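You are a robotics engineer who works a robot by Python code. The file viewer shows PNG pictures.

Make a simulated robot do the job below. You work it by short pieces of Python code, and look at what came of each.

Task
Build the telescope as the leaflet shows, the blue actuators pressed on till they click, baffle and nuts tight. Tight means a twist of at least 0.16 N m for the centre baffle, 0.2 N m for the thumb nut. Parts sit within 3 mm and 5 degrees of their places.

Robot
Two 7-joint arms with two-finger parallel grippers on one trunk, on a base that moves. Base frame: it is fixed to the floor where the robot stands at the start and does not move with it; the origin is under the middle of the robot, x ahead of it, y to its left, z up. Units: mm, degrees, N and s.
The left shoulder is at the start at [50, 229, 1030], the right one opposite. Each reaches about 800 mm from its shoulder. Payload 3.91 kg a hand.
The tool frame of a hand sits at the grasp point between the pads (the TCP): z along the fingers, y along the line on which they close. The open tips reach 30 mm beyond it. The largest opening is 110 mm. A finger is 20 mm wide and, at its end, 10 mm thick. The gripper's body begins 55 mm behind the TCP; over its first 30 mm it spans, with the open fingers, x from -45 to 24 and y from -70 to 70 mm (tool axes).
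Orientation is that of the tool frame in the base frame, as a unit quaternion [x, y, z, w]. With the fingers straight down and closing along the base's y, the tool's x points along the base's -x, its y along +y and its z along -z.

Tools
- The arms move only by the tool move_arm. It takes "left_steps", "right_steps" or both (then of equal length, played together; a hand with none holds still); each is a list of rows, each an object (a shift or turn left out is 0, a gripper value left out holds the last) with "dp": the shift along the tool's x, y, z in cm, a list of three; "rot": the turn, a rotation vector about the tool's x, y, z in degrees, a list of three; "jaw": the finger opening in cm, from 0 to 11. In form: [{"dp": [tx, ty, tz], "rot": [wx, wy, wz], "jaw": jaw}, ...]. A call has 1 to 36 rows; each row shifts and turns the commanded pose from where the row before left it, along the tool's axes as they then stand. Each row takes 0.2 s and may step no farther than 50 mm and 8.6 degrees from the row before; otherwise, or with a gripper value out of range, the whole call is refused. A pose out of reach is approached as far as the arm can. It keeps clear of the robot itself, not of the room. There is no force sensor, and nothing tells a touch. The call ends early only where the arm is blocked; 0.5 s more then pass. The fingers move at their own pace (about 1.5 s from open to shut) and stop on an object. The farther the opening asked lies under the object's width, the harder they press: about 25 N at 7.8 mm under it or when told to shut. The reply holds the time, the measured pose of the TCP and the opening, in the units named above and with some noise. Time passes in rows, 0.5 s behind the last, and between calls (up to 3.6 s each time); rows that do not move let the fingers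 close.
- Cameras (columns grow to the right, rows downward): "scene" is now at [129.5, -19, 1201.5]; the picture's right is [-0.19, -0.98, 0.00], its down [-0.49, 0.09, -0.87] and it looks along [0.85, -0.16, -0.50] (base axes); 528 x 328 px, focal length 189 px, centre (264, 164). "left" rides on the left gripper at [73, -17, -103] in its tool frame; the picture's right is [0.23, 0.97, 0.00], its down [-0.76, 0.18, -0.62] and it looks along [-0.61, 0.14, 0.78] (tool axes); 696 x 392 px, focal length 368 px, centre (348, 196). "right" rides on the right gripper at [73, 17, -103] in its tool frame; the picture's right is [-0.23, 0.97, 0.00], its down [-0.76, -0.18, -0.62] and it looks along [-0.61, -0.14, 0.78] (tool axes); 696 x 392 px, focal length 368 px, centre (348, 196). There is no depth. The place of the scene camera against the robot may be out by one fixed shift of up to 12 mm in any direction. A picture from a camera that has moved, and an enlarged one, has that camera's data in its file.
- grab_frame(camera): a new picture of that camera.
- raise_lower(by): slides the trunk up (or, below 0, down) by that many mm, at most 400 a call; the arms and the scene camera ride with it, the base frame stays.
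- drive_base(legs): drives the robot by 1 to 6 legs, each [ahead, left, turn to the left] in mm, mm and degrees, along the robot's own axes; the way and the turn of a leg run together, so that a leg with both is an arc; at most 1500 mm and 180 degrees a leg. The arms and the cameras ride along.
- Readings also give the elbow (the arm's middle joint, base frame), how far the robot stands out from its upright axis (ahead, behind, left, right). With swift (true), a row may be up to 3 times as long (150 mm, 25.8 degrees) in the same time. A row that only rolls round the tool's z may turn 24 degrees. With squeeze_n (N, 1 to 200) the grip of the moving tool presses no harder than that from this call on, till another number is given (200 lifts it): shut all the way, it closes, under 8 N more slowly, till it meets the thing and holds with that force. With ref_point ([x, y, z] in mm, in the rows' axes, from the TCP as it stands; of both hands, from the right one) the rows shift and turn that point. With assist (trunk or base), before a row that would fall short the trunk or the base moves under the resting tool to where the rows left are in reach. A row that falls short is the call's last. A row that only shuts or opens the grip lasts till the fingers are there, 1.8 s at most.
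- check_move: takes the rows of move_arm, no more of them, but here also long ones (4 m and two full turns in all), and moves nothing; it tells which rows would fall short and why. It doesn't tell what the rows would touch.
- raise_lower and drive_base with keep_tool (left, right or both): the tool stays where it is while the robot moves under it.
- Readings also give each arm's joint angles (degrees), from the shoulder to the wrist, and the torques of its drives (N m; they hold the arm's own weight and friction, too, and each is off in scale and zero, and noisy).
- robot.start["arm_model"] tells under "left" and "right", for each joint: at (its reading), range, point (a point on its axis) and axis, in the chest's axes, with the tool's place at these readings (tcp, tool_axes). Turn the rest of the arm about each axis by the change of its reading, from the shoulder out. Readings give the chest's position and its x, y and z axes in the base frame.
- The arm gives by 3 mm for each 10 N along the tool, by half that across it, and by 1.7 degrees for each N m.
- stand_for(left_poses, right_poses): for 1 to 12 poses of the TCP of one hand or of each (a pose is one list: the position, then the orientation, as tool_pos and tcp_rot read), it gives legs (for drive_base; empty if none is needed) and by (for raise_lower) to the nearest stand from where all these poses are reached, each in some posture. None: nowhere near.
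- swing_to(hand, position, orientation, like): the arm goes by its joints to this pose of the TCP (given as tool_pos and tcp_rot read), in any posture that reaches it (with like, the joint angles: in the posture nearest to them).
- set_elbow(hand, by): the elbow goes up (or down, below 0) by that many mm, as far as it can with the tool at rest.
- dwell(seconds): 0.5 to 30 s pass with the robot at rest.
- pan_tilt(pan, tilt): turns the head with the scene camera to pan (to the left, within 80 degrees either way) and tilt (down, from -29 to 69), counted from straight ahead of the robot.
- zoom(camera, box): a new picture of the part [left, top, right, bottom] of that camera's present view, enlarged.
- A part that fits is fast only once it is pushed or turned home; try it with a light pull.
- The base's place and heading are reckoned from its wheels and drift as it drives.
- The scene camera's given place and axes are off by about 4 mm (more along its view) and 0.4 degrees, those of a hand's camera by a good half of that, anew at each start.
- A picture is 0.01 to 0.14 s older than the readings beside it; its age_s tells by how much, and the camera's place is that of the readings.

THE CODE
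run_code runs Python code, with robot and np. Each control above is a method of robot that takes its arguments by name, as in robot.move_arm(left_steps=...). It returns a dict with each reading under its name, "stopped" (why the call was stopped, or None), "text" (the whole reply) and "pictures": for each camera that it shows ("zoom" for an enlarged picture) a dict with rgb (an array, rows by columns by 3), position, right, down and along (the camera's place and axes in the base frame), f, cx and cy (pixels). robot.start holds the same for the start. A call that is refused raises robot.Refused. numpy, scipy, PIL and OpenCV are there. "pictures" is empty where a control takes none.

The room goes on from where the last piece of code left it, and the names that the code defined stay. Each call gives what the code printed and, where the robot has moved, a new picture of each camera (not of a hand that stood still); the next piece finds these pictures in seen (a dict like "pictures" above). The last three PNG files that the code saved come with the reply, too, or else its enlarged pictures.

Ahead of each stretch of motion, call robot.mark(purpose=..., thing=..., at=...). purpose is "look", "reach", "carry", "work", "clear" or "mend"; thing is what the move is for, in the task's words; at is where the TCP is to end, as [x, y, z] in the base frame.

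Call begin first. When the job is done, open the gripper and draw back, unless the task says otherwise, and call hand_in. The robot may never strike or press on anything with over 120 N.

Request:
begin()

```text
The code runs in /workdir/runs/start0.
t: 0.0
left_tool_pos: [350.3, -35.1, 1140.0]
left_tcp_rot: [0.0, 1.0, -0.001, -0.001]
left_grip_width: 109.7
left_joint angles: [120.5, 3.6, -70.0, 77.7, -61.9, 115.2, -94.1]
left_joint torques: [12.71, 3.51, 6.03, -2.71, 0.01, 0.01, -0.05]
left_elbow: [309.7, 229.1, 1194.0]
right_tool_pos: [307.9, -368.1, 1144.7]
right_tcp_rot: [-0.001, 1.0, -0.001, 0.0]
right_grip_width: 110.2
right_joint angles: [-0.7, 121.3, 36.8, 99.9, -49.3, 114.0, -150.3]
right_joint torques: [5.57, 7.96, 4.22, -2.42, -0.08, -0.04, -0.03]
right_elbow: [67.9, -490.0, 1200.3]
trunk travel left (down, up): [-250.0, 253.0]
robot x, y, heading: [0.3, -2.8, 0.1]
stands out: [396.0, 295.0, 295.0, 560.0]
chest position: [-0.1, 0.2, 1031.0]
chest axes: [[1.0, 0.0, 0.0], [0.0, 1.0, 0.0], [0.0, 0.0, 1.0]]
head pan, tilt: [-10.8, 29.9]
at 0 s; pictures: scene, right, left
```

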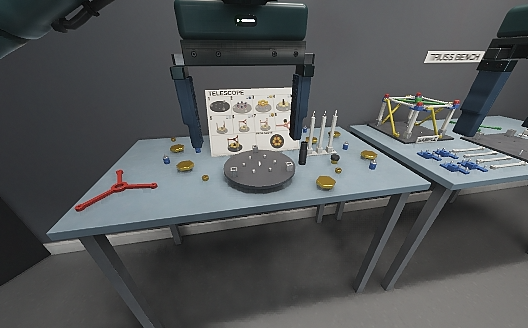

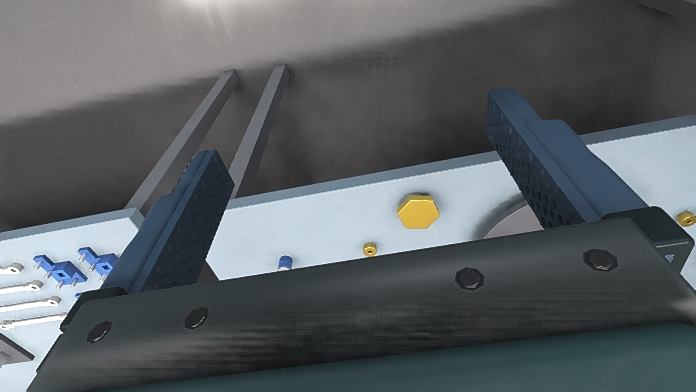

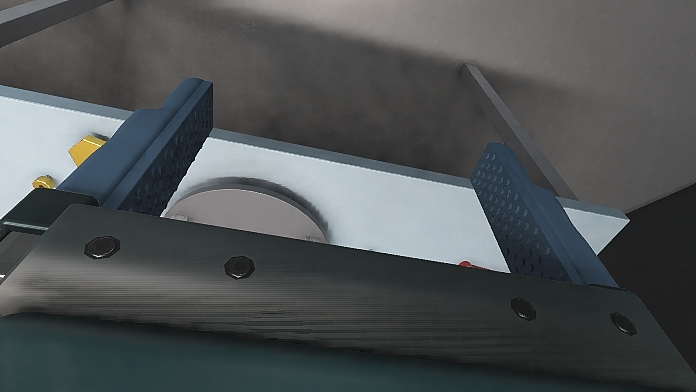

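```python
from PIL import Image
import json
print(robot.start.keys())
print(json.dumps(robot.start['arm_model'],default=str))
for k,v in robot.start['pictures'].items(): print(k,{a:b for a,b in v.items() if a!='rgb'})
def Z(cam,box,name):
    r=robot.zoom(camera=cam,box=box)
    p=r['pictures']['zoom']
    Image.fromarray(p['rgb']).save(name+'.png')
    return p
z1=Z('scene',[200,82,300,160],'z1')
print({a:b for a,b in z1.items() if a!='rgb'}, z1['rgb'].shape)
z2=Z('scene',[200,82,260,125],'z2')
z3=Z('scene',[245,82,305,125],'z3')
```

```text
dict_keys(['stopped', 'text', 't', 'left_tool_pos', 'left_tcp_rot', 'left_grip_width', 'left_joint angles', 'left_joint torques', 'left_elbow', 'right_tool_pos', 'right_tcp_rot', 'right_grip_width', 'right_joint angles', 'right_joint torques', 'right_elbow', 'trunk travel left (down, up)', 'robot x, y, heading', 'stands out', 'chest position', 'chest axes', 'head pan, tilt', 'pictures', 'arm_model'])
{"left": {"at": [120.52, 3.61, -70.02, 77.66, -61.93, 115.16, -94.05], "range": [[-66.0, 170.0], [-23.0, 147.0], [-147.0, 147.0], [2.0, 144.0], [-164.0, 164.0], [-115.0, 115.0], [-172.0, 172.0]], "point": [[50.0, 164.6, 0.0], [50.0, 229.0, 0.0], [130.0, 234.9, 47.1], [314.1, 229.8, 163.6], [337.5, 148.4, 213.0], [350.6, -35.8, 299.7], [350.6, -35.8, 244.7]], "axis": [[0.0, -1.0, 0.0], [-0.5079, 0.0, 0.8614], [-0.8597, -0.063, -0.5069], [0.4959, -0.341, -0.7986], [-0.0641, 0.9028, -0.4253], [0.9975, 0.0708, -0.0001], [0.0001, 0.0002, 1.0]], "slides": [false, false, false, false, false, false, false], "tcp": [350.6, -35.8, 109.7], "tool_axes": [[-1.0, -0.0001, 0.0001], [-0.0001, 1.0, -0.0002], [-0.0001, -0.0002, -1.0]]}, "right": {"at": [-0.69, 121.28, 36.76, 99.91, -49.25, 113.97, -150.29], "range": [[-66.0, 170.0], [-23.0, 147.0], [-147.0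, 147.0], [2.0, 144.0], [-164.0, 164.0], [-115.0, 115.0], [-172.0, 172.0]], "point": [[50.0, -164.6, 0.0], [50.0, -229.0, 0.0], [50.6, -308.5, 48.3], [68.1, -487.7, 171.0], [147.2, -460.0, 221.8], [309.2, -367.6, 304.4], [309.2, -367.7, 249.4]], "axis": [[0.0, -1.0, 0.0], [-0.9999, 0.0, 0.012], [0.0062, -0.8547, 0.5192], [-0.5902, 0.416, 0.6919], [0.7942, 0.4531, 0.405], [-0.4951, 0.8688, -0.0012], [-0.0006, -0.0017, -1.0]], "slides": [false, false, false, false, false, false, false], "tcp": [309.1, -367.9, 114.4], "tool_axes": [[-1.0, 0.0005, 0.0006], [0.0005, 1.0, -0.0017], [-0.0006, -0.0017, -1.0]]}}
scene {'position': array([ 129.5,  -19. , 1201.5]), 'right': array([-0.1867, -0.9824,  0.    ]), 'down': array([-0.4901,  0.0931, -0.8667]), 'along': array([ 0.8514, -0.1618, -0.4989]), 'f': 188.9, 'cx': 264.0, 'cy': 164.0, 'age_s': 0.105}
right {'position': array([ 234.9, -351.1, 1247.1]), 'right': array([ 0.227 ,  0.9739, -0.0014]), 'down': array([ 0.7618, -0.1767,  0.6233]), 'along': array([ 0.6068, -0.1426, -0.7821]), 'f': 368.0, 'cx': 348.0, 'cy': 196.0, 'age_s': 0.102}
left {'position': array([ 277. ,  -54. , 1242.5]), 'right': array([-2.270e-01,  9.739e-01,  4.000e-04]), 'down': array([0.7621, 0.1775, 0.6227]), 'along': array([ 0.6064,  0.1416, -0.7824]), 'f': 368.0, 'cx': 348.0, 'cy': 196.0, 'age_s': 0.109}
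{'position': array([ 129.5,  -19. , 1201.5]), 'right': array([-0.1867, -0.9824,  0.    ]), 'down': array([-0.4901,  0.0931, -0.8667]), 'along': array([ 0.8514, -0.1618, -0.4989]), 'f': 794.6, 'cx': 322.9, 'cy': 344.8, 'age_s': 0.105} (328, 528, 3)
at 0 s; pictures: z1.png, z2.png, z3.png
```

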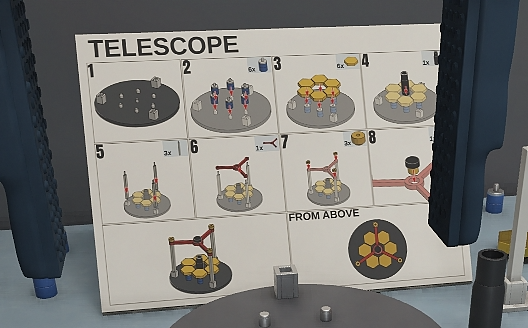

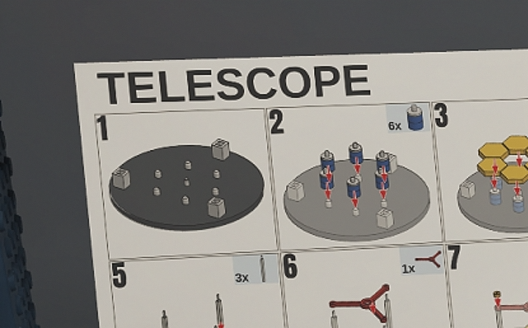

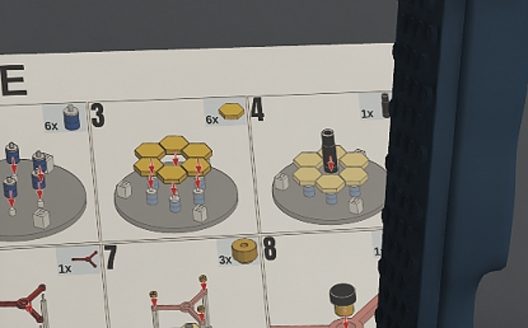

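```python
z=Z('scene',[203,108,255,142],'z1')
z=Z('scene',[245,106,297,140],'z2')
z=Z('scene',[215,125,300,160],'z3')
```

```text
at 0 s; pictures: z1.png, z2.png, z3.png
```

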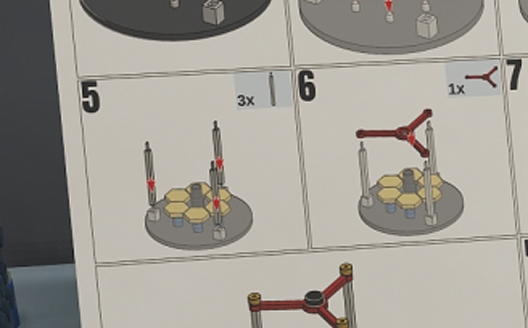

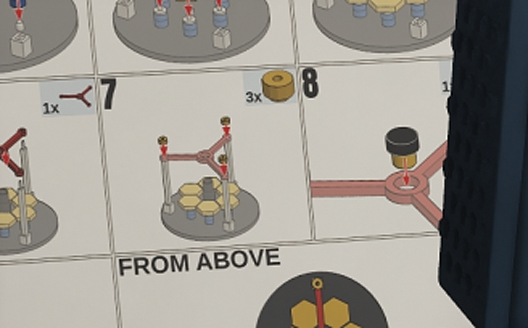

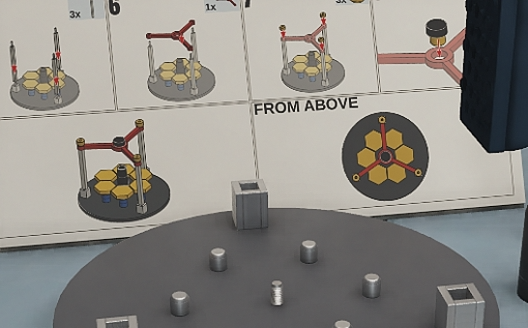

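```python
z=Z('scene',[60,120,220,220],'z1')
z=Z('scene',[210,140,310,202],'z2')
z=Z('scene',[285,100,405,195],'z3')
```

```text
at 0 s; pictures: z1.png, z2.png, z3.png
```

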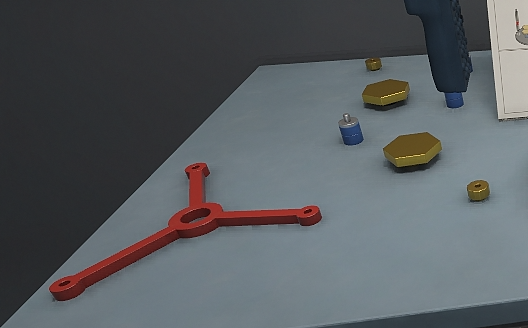

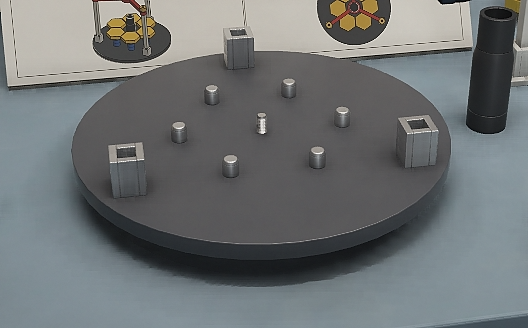

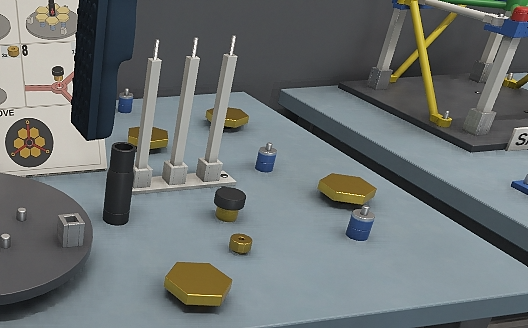

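```python
lib = r'''
import numpy as np, cv2, pickle, os
from PIL import Image, ImageDraw
from scipy.spatial.transform import Rotation as Rot
from scipy.optimize import least_squares
np.set_printoptions(precision=2,suppress=True,linewidth=160)
def camof(p):
    return dict(position=np.array(p['position'],float),right=np.array(p['right'],float),down=np.array(p['down'],float),along=np.array(p['along'],float),f=float(p['f']),cx=float(p['cx']),cy=float(p['cy']))
def proj(c,P):
    P=np.asarray(P,float); d=P-c['position']
    z=d@c['along']
    return np.stack([c['cx']+c['f']*(d@c['right'])/z, c['cy']+c['f']*(d@c['down'])/z],-1)
def ray(c,uv):
    uv=np.asarray(uv,float)
    d=c['along']+((uv[...,0:1]-c['cx'])/c['f'])*c['right']+((uv[...,1:2]-c['cy'])/c['f'])*c['down']
    return d/np.linalg.norm(d,axis=-1,keepdims=True)
def onz(c,uv,z):
    d=ray(c,uv); t=(z-c['position'][2])/d[...,2:3]
    return c['position']+t*d
def tri(obs):
    A=np.zeros((3,3));b=np.zeros(3)
    for c,uv in obs:
        d=ray(c,uv);M=np.eye(3)-np.outer(d,d);A+=M;b+=M@c['position']
    P=np.linalg.solve(A,b)
    return P,[float(np.linalg.norm(np.cross(P-c['position'],ray(c,uv)))) for c,uv in obs]
def save(img,name):
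    Image.fromarray(np.ascontiguousarray(img)).save(name+'.png')
def crop(p,box,s=1,name=None,grid=0):
    l,t,r,b=[int(x) for x in box]
    im=p['rgb'][max(t,0):b,max(l,0):r]; l=max(l,0);t=max(t,0)
    if s!=1: im=cv2.resize(im,None,fx=s,fy=s,interpolation=cv2.INTER_CUBIC)
    q=camof(p); q['f']*=s; q['cx']=(q['cx']-l)*s; q['cy']=(q['cy']-t)*s; q['rgb']=im.copy()
    if name: save(im,name)
    return q
'''
open('/workdir/lib.py','w').write(lib); exec(lib)
def mosaic(cam,box,s=6):
    W,H=(528,328) if cam=='scene' else (696,392)
    base=None
    l,t,r,b=box
    out=np.zeros((int((b-t)*s),int((r-l)*s),3),np.uint8)
    tw,th=W/s,H/s
    xs=np.arange(l,r,tw-2); ys=np.arange(t,b,th-2)
    f0=188.9 if cam=='scene' else 368.
    for y in ys:
        for x in xs:
            x0=min(x,W-tw); y0=min(y,H-th)
            p=robot.zoom(camera=cam,box=[float(x0),float(y0),float(x0+tw),float(y0+th)])['pictures']['zoom']
            if base is None:
                base=camof(p); base['f']=f0*s; base['cx']=(W/2-l)*s; base['cy']=(H/2-t)*s
            k=base['f']/p['f']
            # pixel centres at +0.5
            M=np.array([[k,0,base['cx']-k*p['cx']+0.5*k-0.5],[0,k,base['cy']-k*p['cy']+0.5*k-0.5]])
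            w=cv2.warpAffine(p['rgb'],M,(out.shape[1],out.shape[0]),flags=cv2.INTER_LINEAR,borderMode=cv2.BORDER_REPLICATE)
            m=cv2.warpAffine(np.full(p['rgb'].shape[:2],255,np.uint8),M,(out.shape[1],out.shape[0]),flags=cv2.INTER_LINEAR)>254
            out[m]=w[m]
    base['rgb']=out
    return base
M0=mosaic('scene',[40,80,440,240])
print(M0['rgb'].shape, camof(M0))
save(M0['rgb'],'M0')
r=robot.zoom(camera='scene',box=[100,100,188,154.6667]); print(r['text'], camof(r['pictures']['zoom']))
```

```text
(960, 2400, 3) {'position': array([ 129.5,  -19. , 1201.5]), 'right': array([-0.19, -0.98,  0.  ]), 'down': array([-0.49,  0.09, -0.87]), 'along': array([ 0.85, -0.16, -0.5 ]), 'f': 1133.4, 'cx': 1344.0, 'cy': 504.0}
6.00 times; it has an f, cx and cy of its own {'position': array([ 129.5,  -19. , 1201.5]), 'right': array([-0.19, -0.98,  0.  ]), 'down': array([-0.49,  0.09, -0.87]), 'along': array([ 0.85, -0.16, -0.5 ]), 'f': 1133.0, 'cx': 983.6, 'cy': 383.8}
at 0 s; pictures: none, as the robot has not moved
```

View /workdir/runs/start0/M0.png

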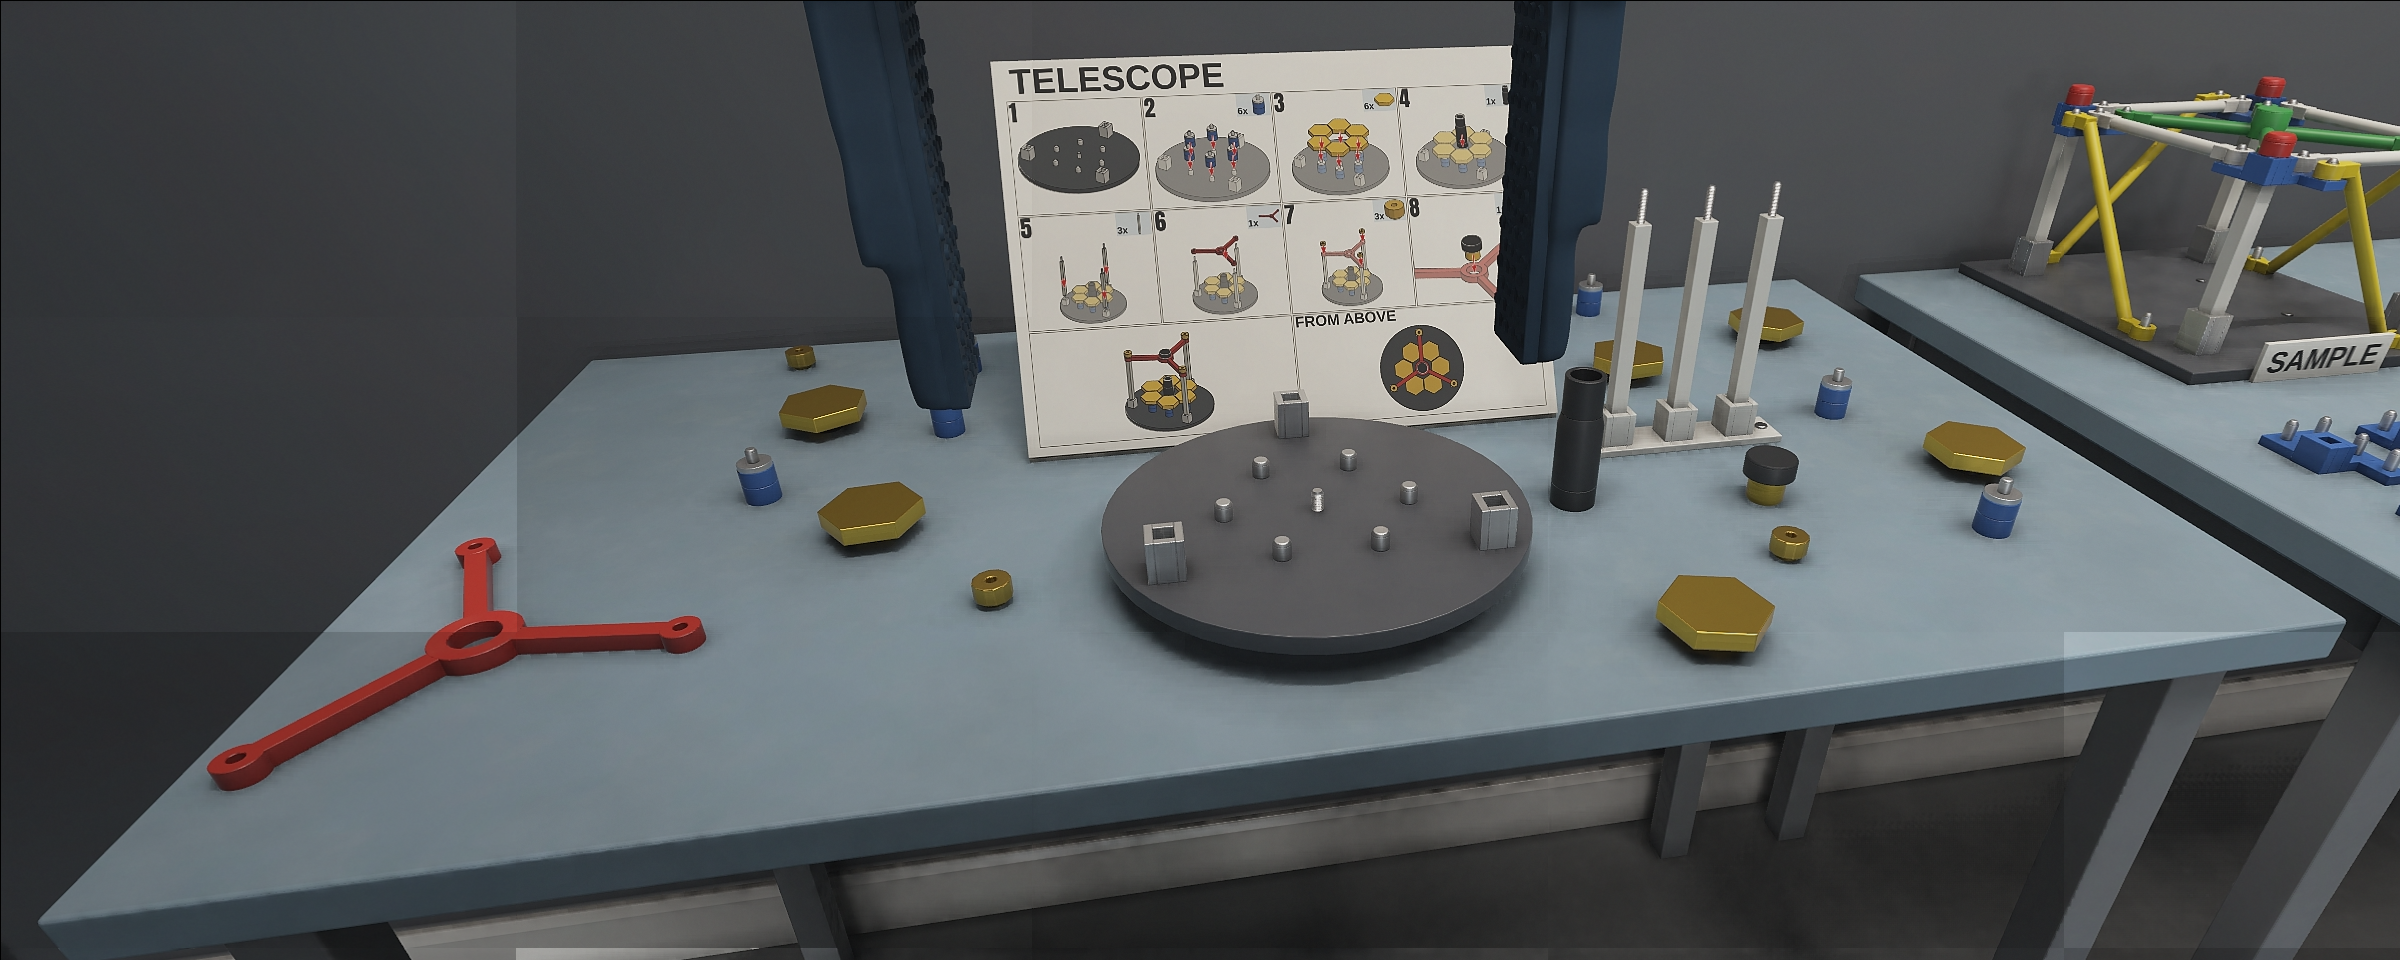

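```python
R0=mosaic('right',[200,150,560,300],4); save(R0['rgb'],'R0')
L0=mosaic('left',[0,80,500,300],3); save(L0['rgb'],'L0')
```

```text
at 0 s; pictures: R0.png, L0.png
```

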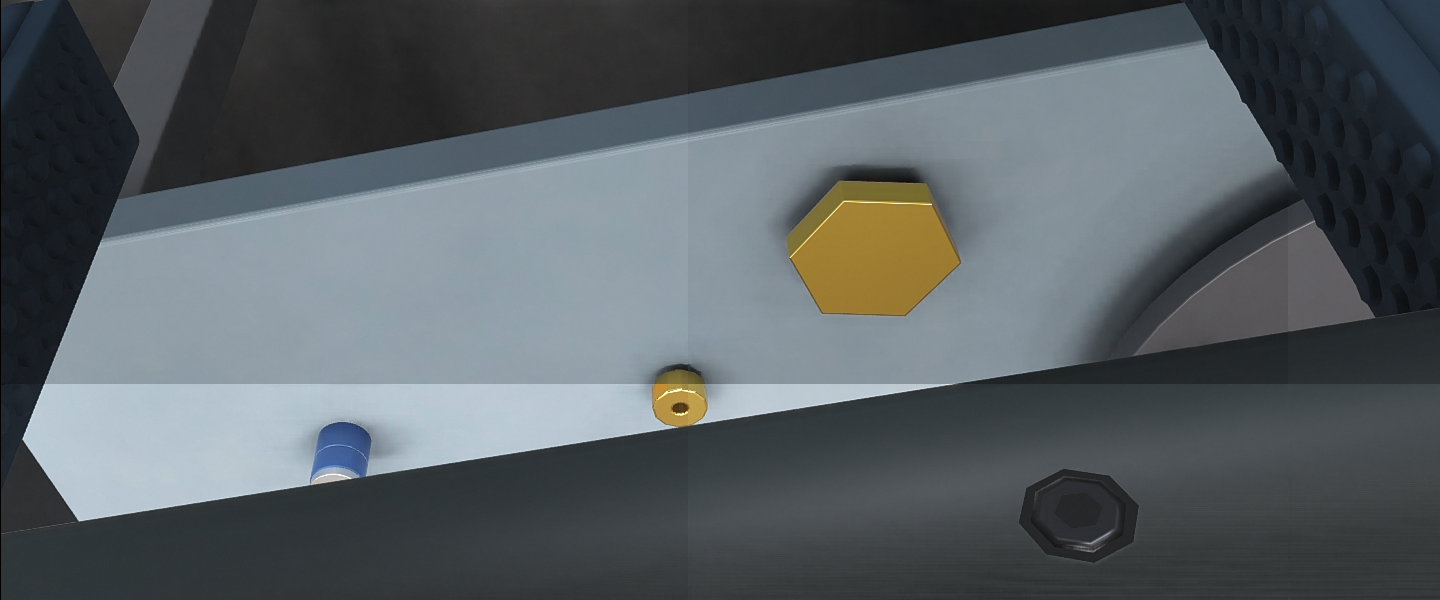

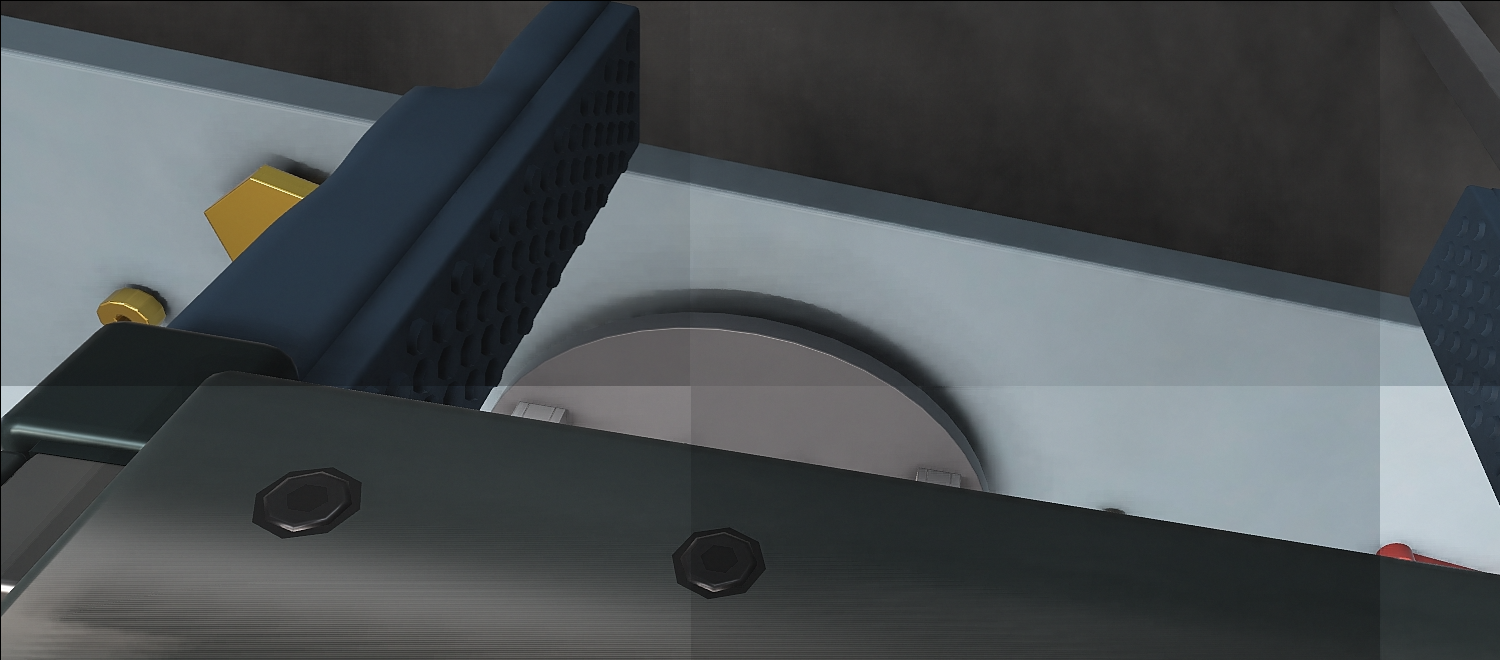

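```python
print(tri([(M0,(1790,536)),(R0,(680,408))]))
print(tri([(M0,(1790,536)),(R0,(680,408)),(L0,(123,319))]))
# mirror top corners
for a,b in [((1657,613),(932,204)),((1704,633),(844,201)),((1762,631),(790,258)),((1774,607),(822,313)),((1740,577),(906,316)),((1679,575),(960,263))]:
    pass
crop(M0,[1630,550,1810,680],5,'c1')
crop(R0,[760,150,990,340],4,'c2')
```

```text
(array([ 694.1 , -421.09,  816.48]), [1.4993501975735903, 1.4993501975737042])
(array([ 696.35, -420.99,  813.29]), [2.4697868074222997, 2.224593758593981, 3.215347404448978])
at 0 s; pictures: c1.png, c2.png
```

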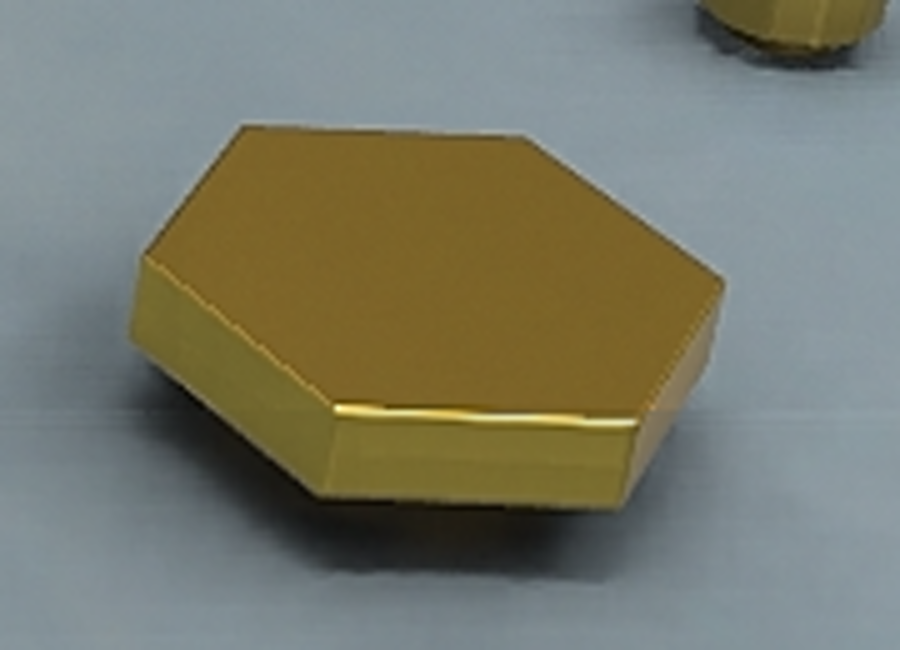

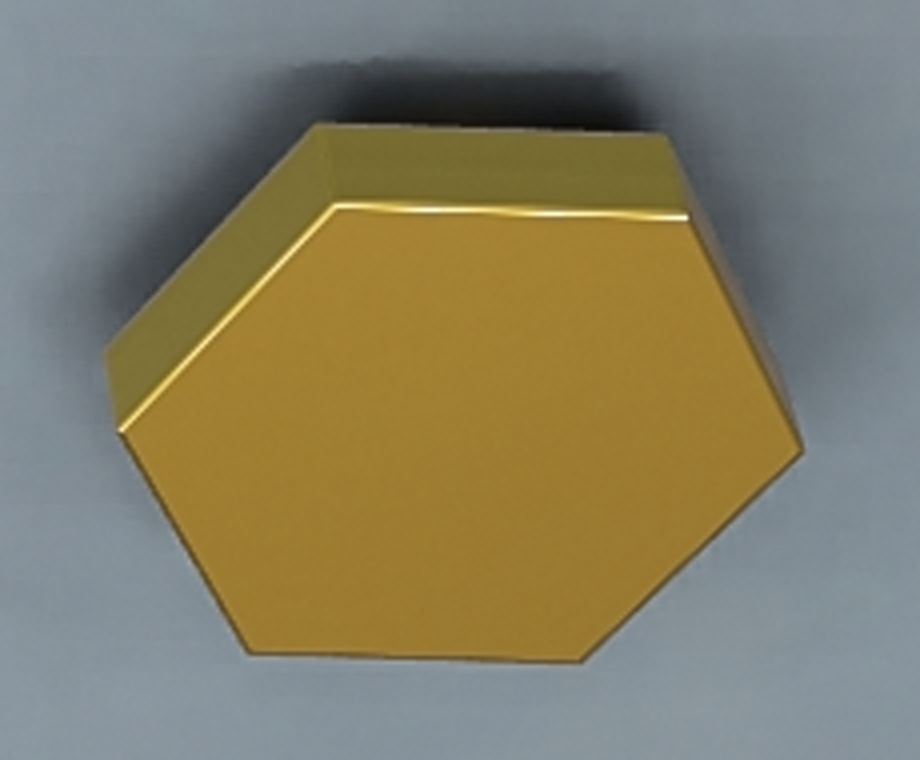

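```python
c1=crop(M0,[1630,550,1810,680],5); c2=crop(R0,[760,150,990,340],4)
A=[(144,256),(334,408),(639,422),(725,283),(526,136),(243,125)]
B=[(803,451),(688,216),(336,205),(120,432),(249,654),(583,662)]
P=[]
for a,b in zip(A,B):
    p,e=tri([(c1,a),(c2,b)]);P.append(p);print(p,e)
P=np.array(P);print(P.mean(0),np.linalg.norm(P-np.roll(P,1,0),axis=1))
print('bottom',tri([(c1,(322,497)),(c2,(666,136))]),tri([(c1,(622,508)),(c2,(319,125))]))
ZT=800
pts={'tabFL':((38,920),0),'tabFR':((2345,620),0),'tabBL':((592,361),0),'tabBR':((1793,280),0),
'nut1':((992,579),14),'nut2':((1790,536),14),'nut3':((800,351),14),
'act1':((762,493),0),'act2':((949,428),0),'act3':((1588,309),0),'act4':((1831,410),0),'act5':((1993,526),0),
'mir1':((871,505),22),'mir2':((823,402),22),'mir3':((1716,604),22),'mir4':((1975,442),22),'mir5':((1766,319),22),'mir6':((1628,353),22),
'baffle':((1572,498),0),'sec':((1765,495),0),'spider':((476,633),10),'sp1':((237,760),10),'sp2':((682,627),10),'sp3':((476,546),10),
'plate':((1318,508),35),'leafL':((1029,460),0),'leafR':((1557,415),0),'rack1':((1618,440),6),'rack3':((1735,428),6)}
for k,(uv,h) in pts.items(): print(k,onz(M0,uv,ZT+h))
```

```text
[ 630.09 -299.87  824.6 ] [1.6091899341024651, 1.6091899341023814]
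[ 598.25 -308.08  824.7 ] [1.655076435100431, 1.6550764351003222]
[ 588.82 -339.68  825.4 ] [1.7982050947705883, 1.798205094770552]
[ 612.29 -363.14  825.  ] [1.8504807037301993, 1.8504807037302167]
[ 644.02 -354.93  825.36] [1.5753290424760245, 1.575329042476048]
[ 653.12 -323.02  824.87] [1.4788912759008395, 1.4788912759006885]
[ 621.1  -331.45  824.99] [32.66 32.88 32.98 33.19 32.78 33.18]
bottom (array([ 597.73, -308.15,  813.02]), [1.957134038815393, 1.9571340388154137]) (array([ 588.58, -339.73,  813.72]), [1.8719142197775438, 1.8719142197775254])
tabFL [565.22 474.58 800.  ]
tabFR [ 564.31 -715.89  800.  ]
tabBL [1198.43  473.94  800.  ]
tabBR [1200.99 -716.8   800.  ]
nut1 [740.41  85.12 814.  ]
nut2 [ 695.23 -423.07  814.  ]
nut3 [1151.43  282.51  814.  ]
act1 [908.8  260.75 800.  ]
act2 [994.22 139.8  800.  ]
act3 [1157.43 -465.87  800.  ]
act4 [ 892.81 -575.28  800.  ]
act5 [ 701.7 -581.5  800. ]
mir1 [835.   169.56 822.  ]
mir2 [1014.3   234.73  822.  ]
mir3 [ 622.12 -332.98  822.  ]
mir4 [ 780.31 -619.01  822.  ]
mir5 [1044.59 -595.28  822.  ]
mir6 [ 990.49 -435.06  822.  ]
baffle [ 792.64 -311.34  800.  ]
sec [ 770.85 -449.41  800.  ]
spider [744.45 374.87 810.  ]
sp1 [649.72 442.43 810.  ]
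sp2 [728.52 259.7  810.  ]
sp3 [849.23 418.94 810.  ]
plate [ 753.01 -120.44  835.  ]
leafL [925.43  73.87 800.  ]
leafR [ 926.08 -348.64  800.  ]
rack1 [ 862.51 -374.59  806.  ]
rack3 [ 865.13 -473.87  806.  ]
at 0 s; pictures: none, as the robot has not moved
```

```python
robot.mark(purpose='look',thing='room under the table for the base',at=[350,-35,1140])
r=robot.pan_tilt(pan=0,tilt=66)
print(r['text'])
```

```text
t: 1.4
left_tool_pos: [350.3, -35.1, 1140.0]
left_tcp_rot: [0.0, 1.0, -0.001, -0.001]
left_grip_width: 109.7
left_joint angles: [120.5, 3.6, -70.0, 77.7, -61.9, 115.2, -94.1]
left_joint torques: [12.87, 3.22, 6.07, -2.64, -0.01, -0.02, -0.06]
left_elbow: [309.7, 229.1, 1194.0]
right_tool_pos: [307.9, -368.1, 1144.7]
right_tcp_rot: [-0.001, 1.0, -0.001, 0.0]
right_grip_width: 110.2
right_joint angles: [-0.7, 121.3, 36.8, 99.9, -49.2, 114.0, -150.3]
right_joint torques: [5.63, 8.11, 4.6, -2.38, -0.14, -0.04, -0.03]
right_elbow: [67.9, -490.0, 1200.3]
trunk travel left (down, up): [-250.0, 253.0]
robot x, y, heading: [0.3, -2.8, 0.1]
stands out: [396.0, 295.0, 295.0, 560.0]
chest position: [-0.1, 0.2, 1031.0]
chest axes: [[1.0, 0.0, 0.0], [0.0, 1.0, 0.0], [0.0, 0.0, 1.0]]
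head pan, tilt: [0.1, 66.0]
at 1 s; pictures: scene
```

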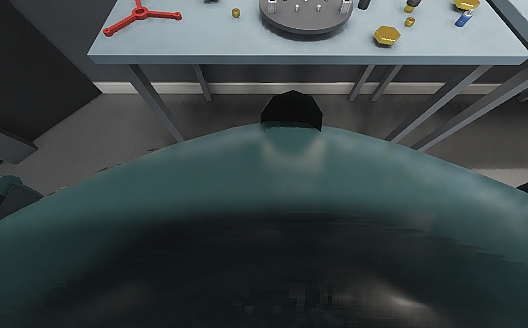

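```python
print(camof(seen['scene']))
S1=mosaic('scene',[0,0,528,200],3); save(S1['rgb'],'S1')
for z in [0,300,1000,1100]: print(z,onz(seen['scene'],(292,92),z),onz(seen['scene'],(264,125),z))
def down(yaw=0,tilt=0):
    # yaw about z; tilt: fingers lean forward (toward +x of yaw direction)
    R=Rot.from_euler('z',yaw,degrees=True)*Rot.from_euler('y',-tilt,degrees=True)*Rot.from_quat([0,1,0,0])
    return R
def pose(p,R): return [float(x) for x in p]+[float(x) for x in R.as_quat()]
for nm,h,p in [('act6','left',(1130,130,830)),('nut3','left',(1151,283,830)),('act3','right',(1157,-466,830)),('mir5','right',(1045,-595,835)),('plate','right',(753,-120,900))]:
    for t in [0,30,45]:
        r=robot.stand_for(**{h+'_poses':[pose(p,down(0,t))]})
        print(nm,t,r['text'])
```

```text
{'position': array([  94.2,    0.1, 1147.1]), 'right': array([ 0., -1.,  0.]), 'down': array([-0.91, -0.  , -0.41]), 'along': array([ 0.41,  0.  , -0.91]), 'f': 188.9, 'cx': 264.0, 'cy': 164.0}
0 [1236.1  -222.39    0.  ] [917.33   1.3    0.  ]
300 [ 937.46 -164.2   300.  ] [702.05   0.99 300.  ]
1000 [ 240.63  -28.43 1000.  ] [ 199.75    0.25 1000.  ]
1100 [ 141.09   -9.04 1100.  ] [ 128.      0.15 1100.  ]
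act6 0 legs: [[375.0, 150.0, 0.0], [0.0, 0.0, -90.0]]
by: 0.0
act6 30 legs: [[375.0, -75.0, 0.0], [0.0, 0.0, -30.0]]
by: 0.0
act6 45 legs: [[375.0, 0.0, 0.0], [0.0, 0.0, -30.0]]
by: 0.0
nut3 0 legs: [[900.0, 675.0, 0.0], [0.0, 0.0, -60.0]]
by: 0.0
nut3 30 legs: [[375.0, 75.0, 0.0], [0.0, 0.0, -30.0]]
by: 0.0
nut3 45 legs: [[375.0, 75.0, 0.0], [0.0, 0.0, -30.0]]
by: 0.0
act3 0 legs: [[375.0, -375.0, 0.0], [0.0, 0.0, 90.0]]
by: 0.0
act3 30 legs: [[375.0, -225.0, 0.0], [0.0, 0.0, 30.0]]
by: 0.0
act3 45 legs: [[375.0, -300.0, 0.0], [0.0, 0.0, 30.0]]
by: 0.0
mir5 0 legs: [[375.0, -375.0, 0.0], [0.0, 0.0, 30.0]]
by: 0.0
mir5 30 legs: [[375.0, -300.0, 0.0], [0.0, 0.0, 15.0]]
by: 0.0
mir5 45 legs: [[375.0, -300.0, 0.0]]
by: 0.0
plate 0 legs: [[225.0, 75.0, 0.0]]
by: 0.0
plate 30 legs: [[150.0, 0.0, 0.0]]
by: 0.0
plate 45 legs: [[150.0, 0.0, 0.0]]
by: 0.0
at 1 s; pictures: scene, S1.png
```

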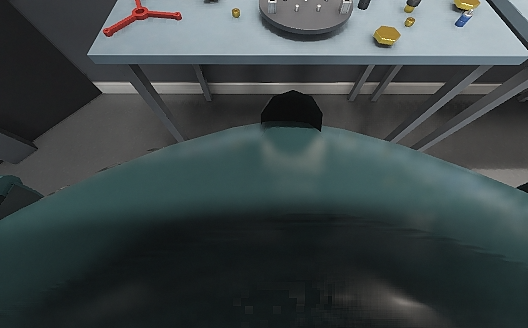

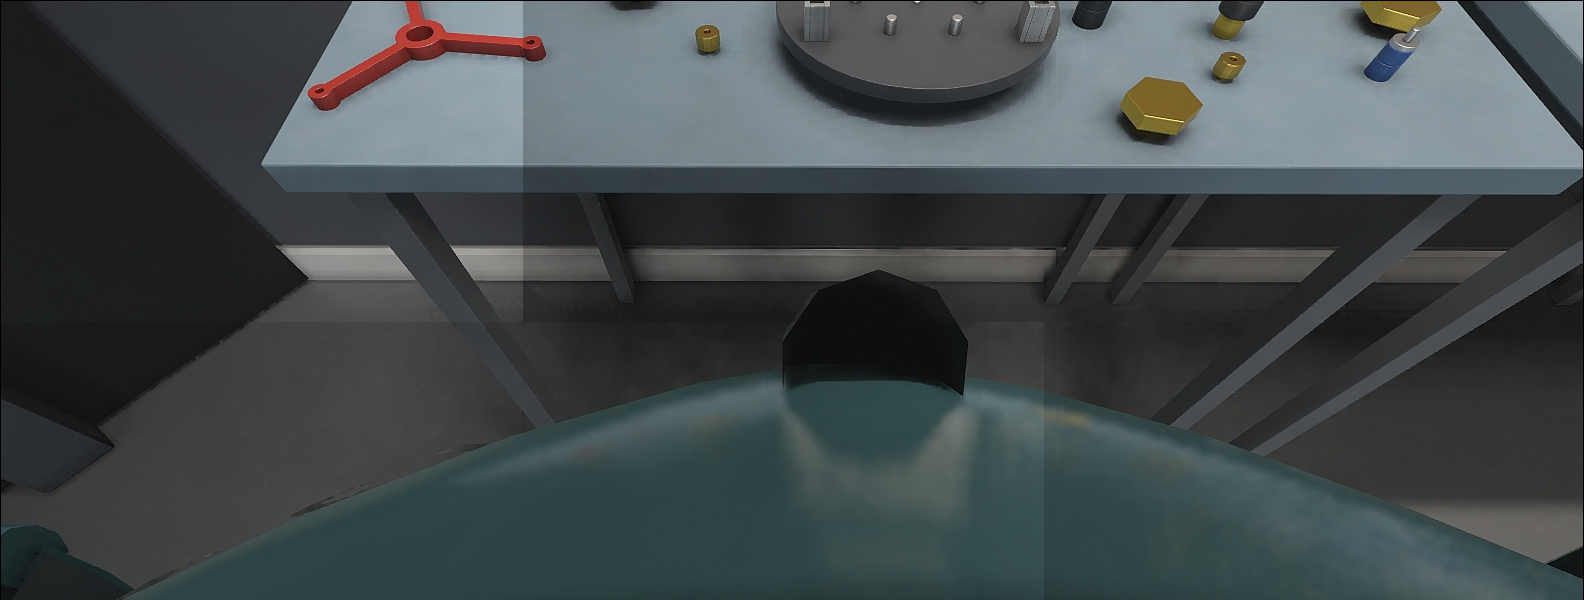

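```python
a=crop(M0,[1950,465,2040,550],8); b=crop(M0,[1730,435,1820,520],8)
save(np.hstack([a['rgb'],b['rgb']]),'c1')
crop(M0,[1530,160,1880,530],3,'c2')
crop(M0,[1090,370,1550,670],3,'c3')
r=robot.check_move(left_steps=[{'dp':[-5,20,10]}]); print(r['text'], r.keys())
```

```text
every row is in reach dict_keys(['stopped', 'text', 'every row is in reach', 'pictures'])
at 1 s; pictures: scene, c1.png, c2.png, c3.png
```

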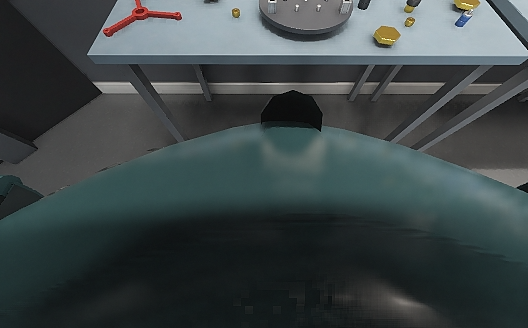

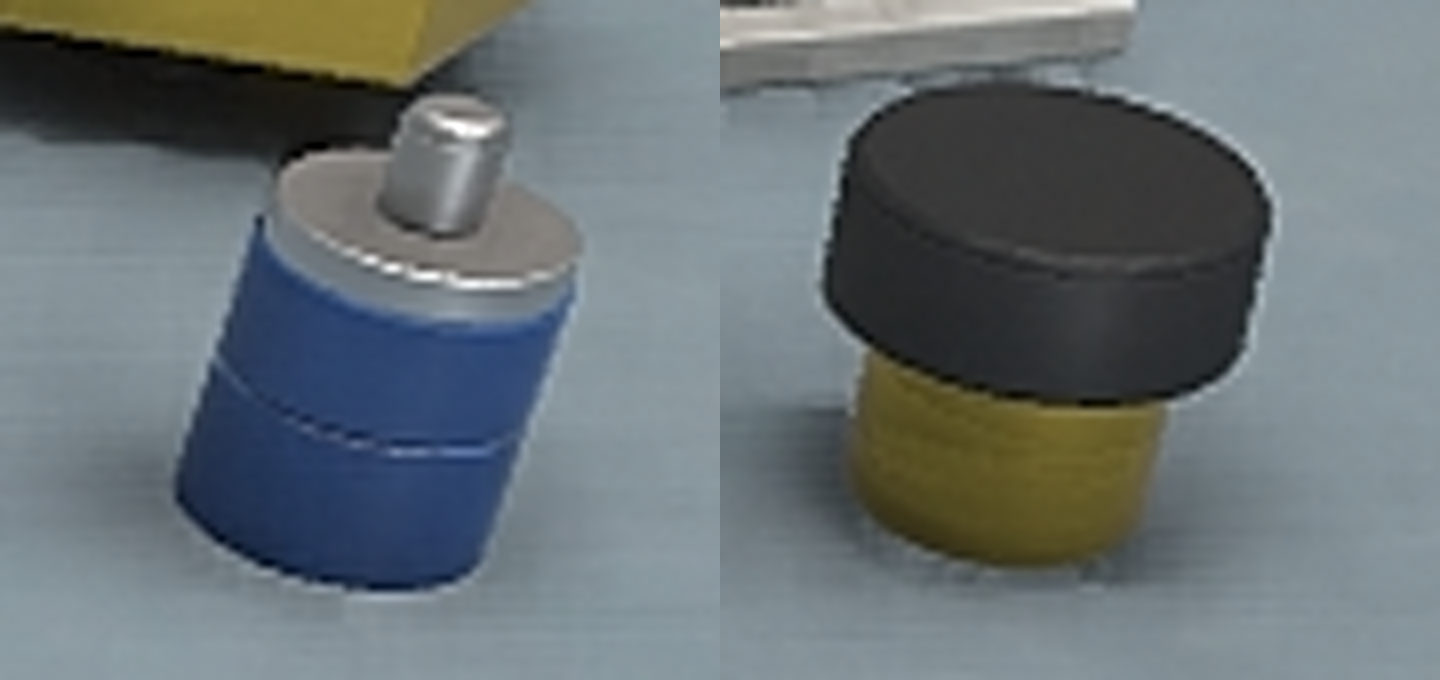

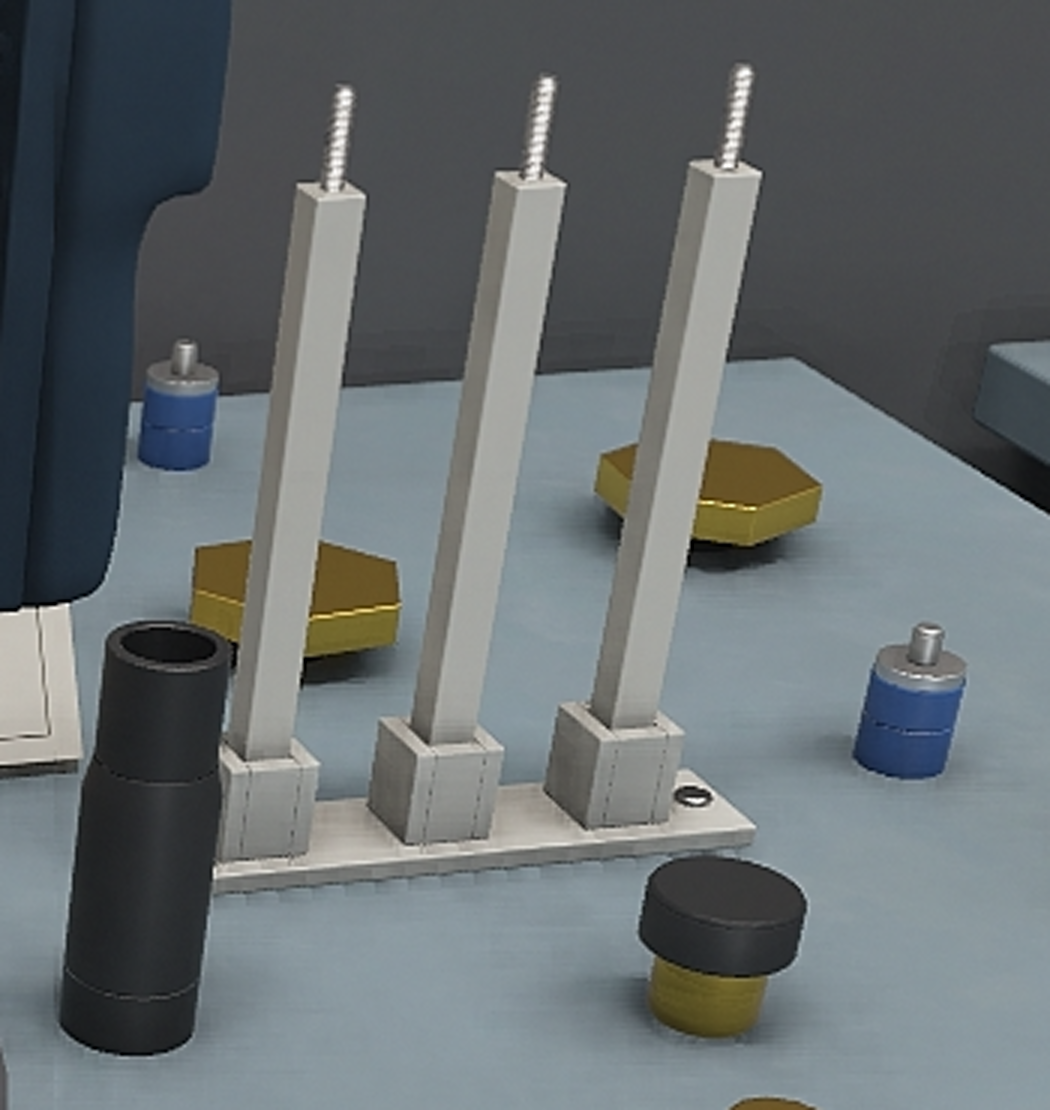

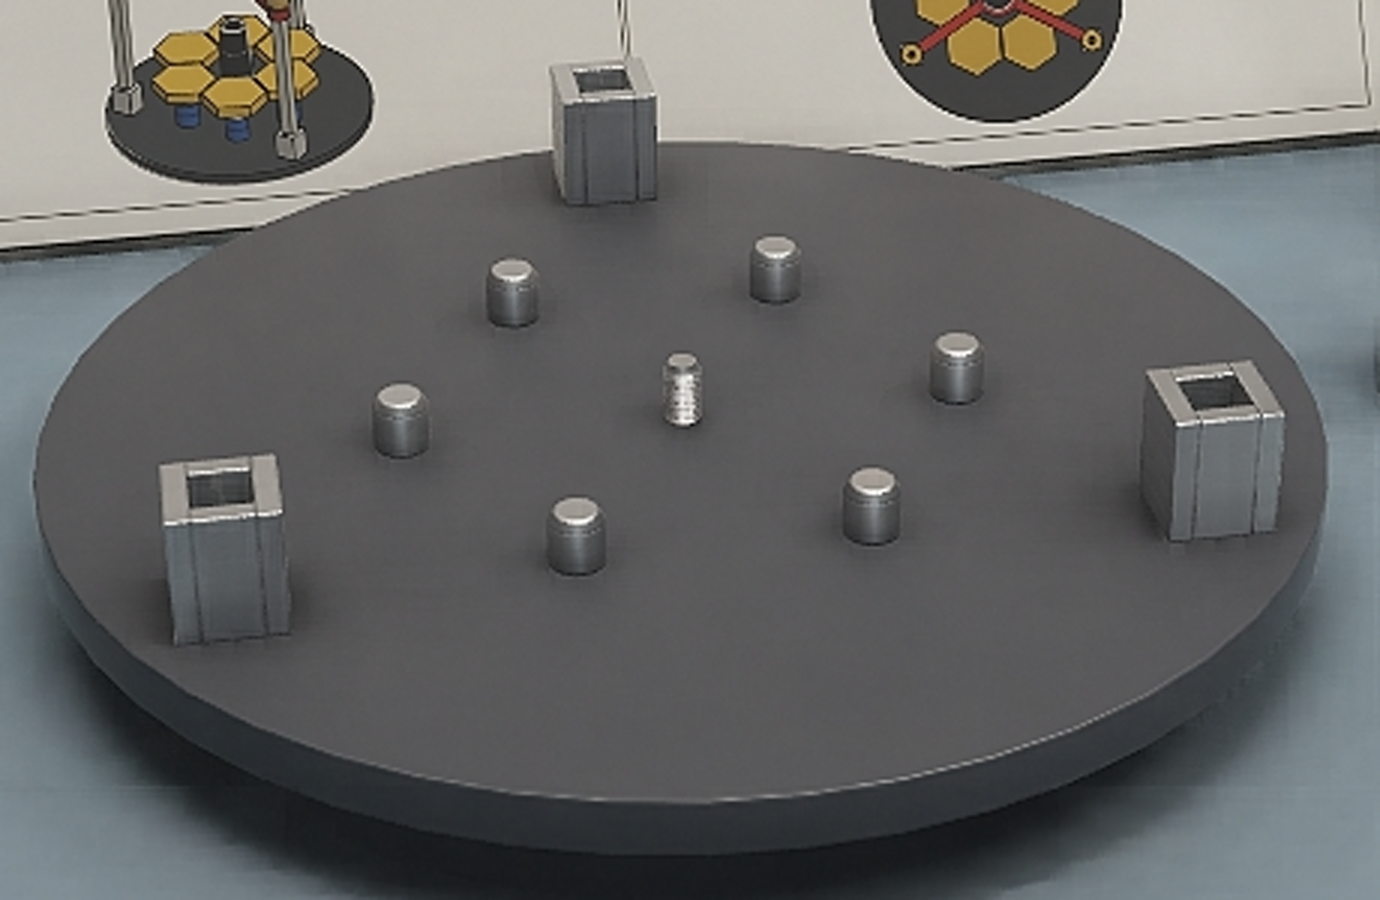

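```python
def hgt(c,xy,uv):
    d=ray(c,uv); o=c['position']; t=((np.array(xy[:2])-o[:2])@d[:2])/(d[:2]@d[:2]); return (o+t*d)
ZT=802
a=crop(M0,[1950,465,2040,550],8); b=crop(M0,[1730,435,1820,520],8); c2=crop(M0,[1530,160,1880,530],3); c3=crop(M0,[1090,370,1550,670],3)
p=onz(a,(330,518),ZT); print('act',p,np.linalg.norm(onz(a,(175,490),ZT)-onz(a,(485,545),ZT)),'cap top',hgt(a,p,(428,220)),'pin top',hgt(a,p,(457,115)))
print('pin dia',np.linalg.norm(onz(a,(380,200),ZT+33)-onz(a,(492,215),ZT+33)))
p=onz(b,(275,495),ZT); print('sec',p,np.linalg.norm(onz(b,(132,480),ZT)-onz(b,(420,510),ZT)),hgt(b,p,(337,178)),np.linalg.norm(onz(b,(122,160),ZT+31)-onz(b,(550,210),ZT+31)))
p=onz(c2,(128,1018),ZT); print('baffle',p,np.linalg.norm(onz(c2,(61,1015),ZT)-onz(c2,(195,1022),ZT)),hgt(c2,p,(168,645)),hgt(c2,p,(156,750)))
print('baffle top dia',np.linalg.norm(onz(c2,(106,643),ZT+90)-onz(c2,(230,648),ZT+90)))
p=onz(c2,(608,805),ZT+6); print('post3',p,hgt(c2,p,(620,716)),hgt(c2,p,(725,167)),hgt(c2,p,(743,68)))
print('post w',np.linalg.norm(onz(c2,(713,176),ZT+165)-onz(c2,(762,172),ZT+165)))
pins=[(512,270),(776,247),(958,344),(873,480),(576,510),(401,395)]
for z in [840,850,860]:
    P=onz(c3,np.array(pins,float),z); print(z,P.mean(0),np.linalg.norm(P-P.mean(0),axis=1),np.degrees(np.arctan2(*(P-P.mean(0))[:,1::-1].T)))
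S=onz(c3,np.array([(602,80),(1215,392),(221,488)],float),865);print(S,S.mean(0),np.linalg.norm(S-S.mean(0),axis=1))
print('leaf top',hgt(M0,(925,74),(991,62)))
for x in [925,950,975,1000,1025]:
    d=ray(M0,(991,62)); print(x,M0['position']+d*(x-M0['position'][0])/d[0])
print(tri([(c3,(576,510)),(S1,(891,18))]),tri([(c3,(873,480)),(S1,(957,18))]))
print('act6?',onz(M0,(968,368),ZT))
```

```text
act [ 694.67 -574.2   802.  ] 23.663560205005417 cap top [ 694.73 -574.14  831.02] pin top [ 695.02 -573.84  840.87]
pin dia 8.371846074655247
sec [ 765.23 -445.46  802.  ] 24.576713156645006 [ 765.47 -445.1   833.81] 35.684384680086424
baffle [ 787.43 -309.66  802.  ] 31.36999326063993 [ 787.71 -309.02  897.74] [ 787.7  -309.04  871.94]
baffle top dia 27.810096178987788
post3 [ 861.2  -469.48  808.  ] [ 861.82 -468.46  833.39] [ 861.7  -468.66  976.4 ] [ 861.79 -468.52  999.74]
post w 13.679589208725249
840 [ 763.56 -122.05  840.  ] [61.15 61.21 61.25 61.06 61.4  61.09] [  30.07  -30.21  -90.09 -149.97  149.82   89.79]
850 [ 746.02 -119.19  850.  ] [59.46 59.51 59.55 59.37 59.7  59.4 ] [  30.07  -30.21  -90.09 -149.97  149.82   89.79]
860 [ 728.48 -116.34  860.  ] [57.77 57.82 57.86 57.68 58.01 57.71] [  30.07  -30.21  -90.09 -149.97  149.82   89.79]
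[[ 861.39 -119.42  865.  ]
 [ 690.82 -217.61  865.  ]
 [ 690.77  -21.03  865.  ]] [ 747.66 -119.35  865.  ] [113.73 113.51 113.6 ]
leaf top [ 926.46   59.1  1084.99]
925 [ 925.     58.96 1085.21]
950 [ 950.     61.41 1081.55]
975 [ 975.     63.86 1077.9 ]
1000 [1000.     66.31 1074.24]
1025 [1025.     68.76 1070.59]
(array([672.7 , -85.92, 863.68]), [0.5653817644088645, 0.5653817644088454]) (array([ 672.92, -143.43,  863.64]), [0.489916983269094, 0.4899169832692385])
act6? [1112.96  135.72  802.  ]
at 1 s; pictures: none, as the robot has not moved
```

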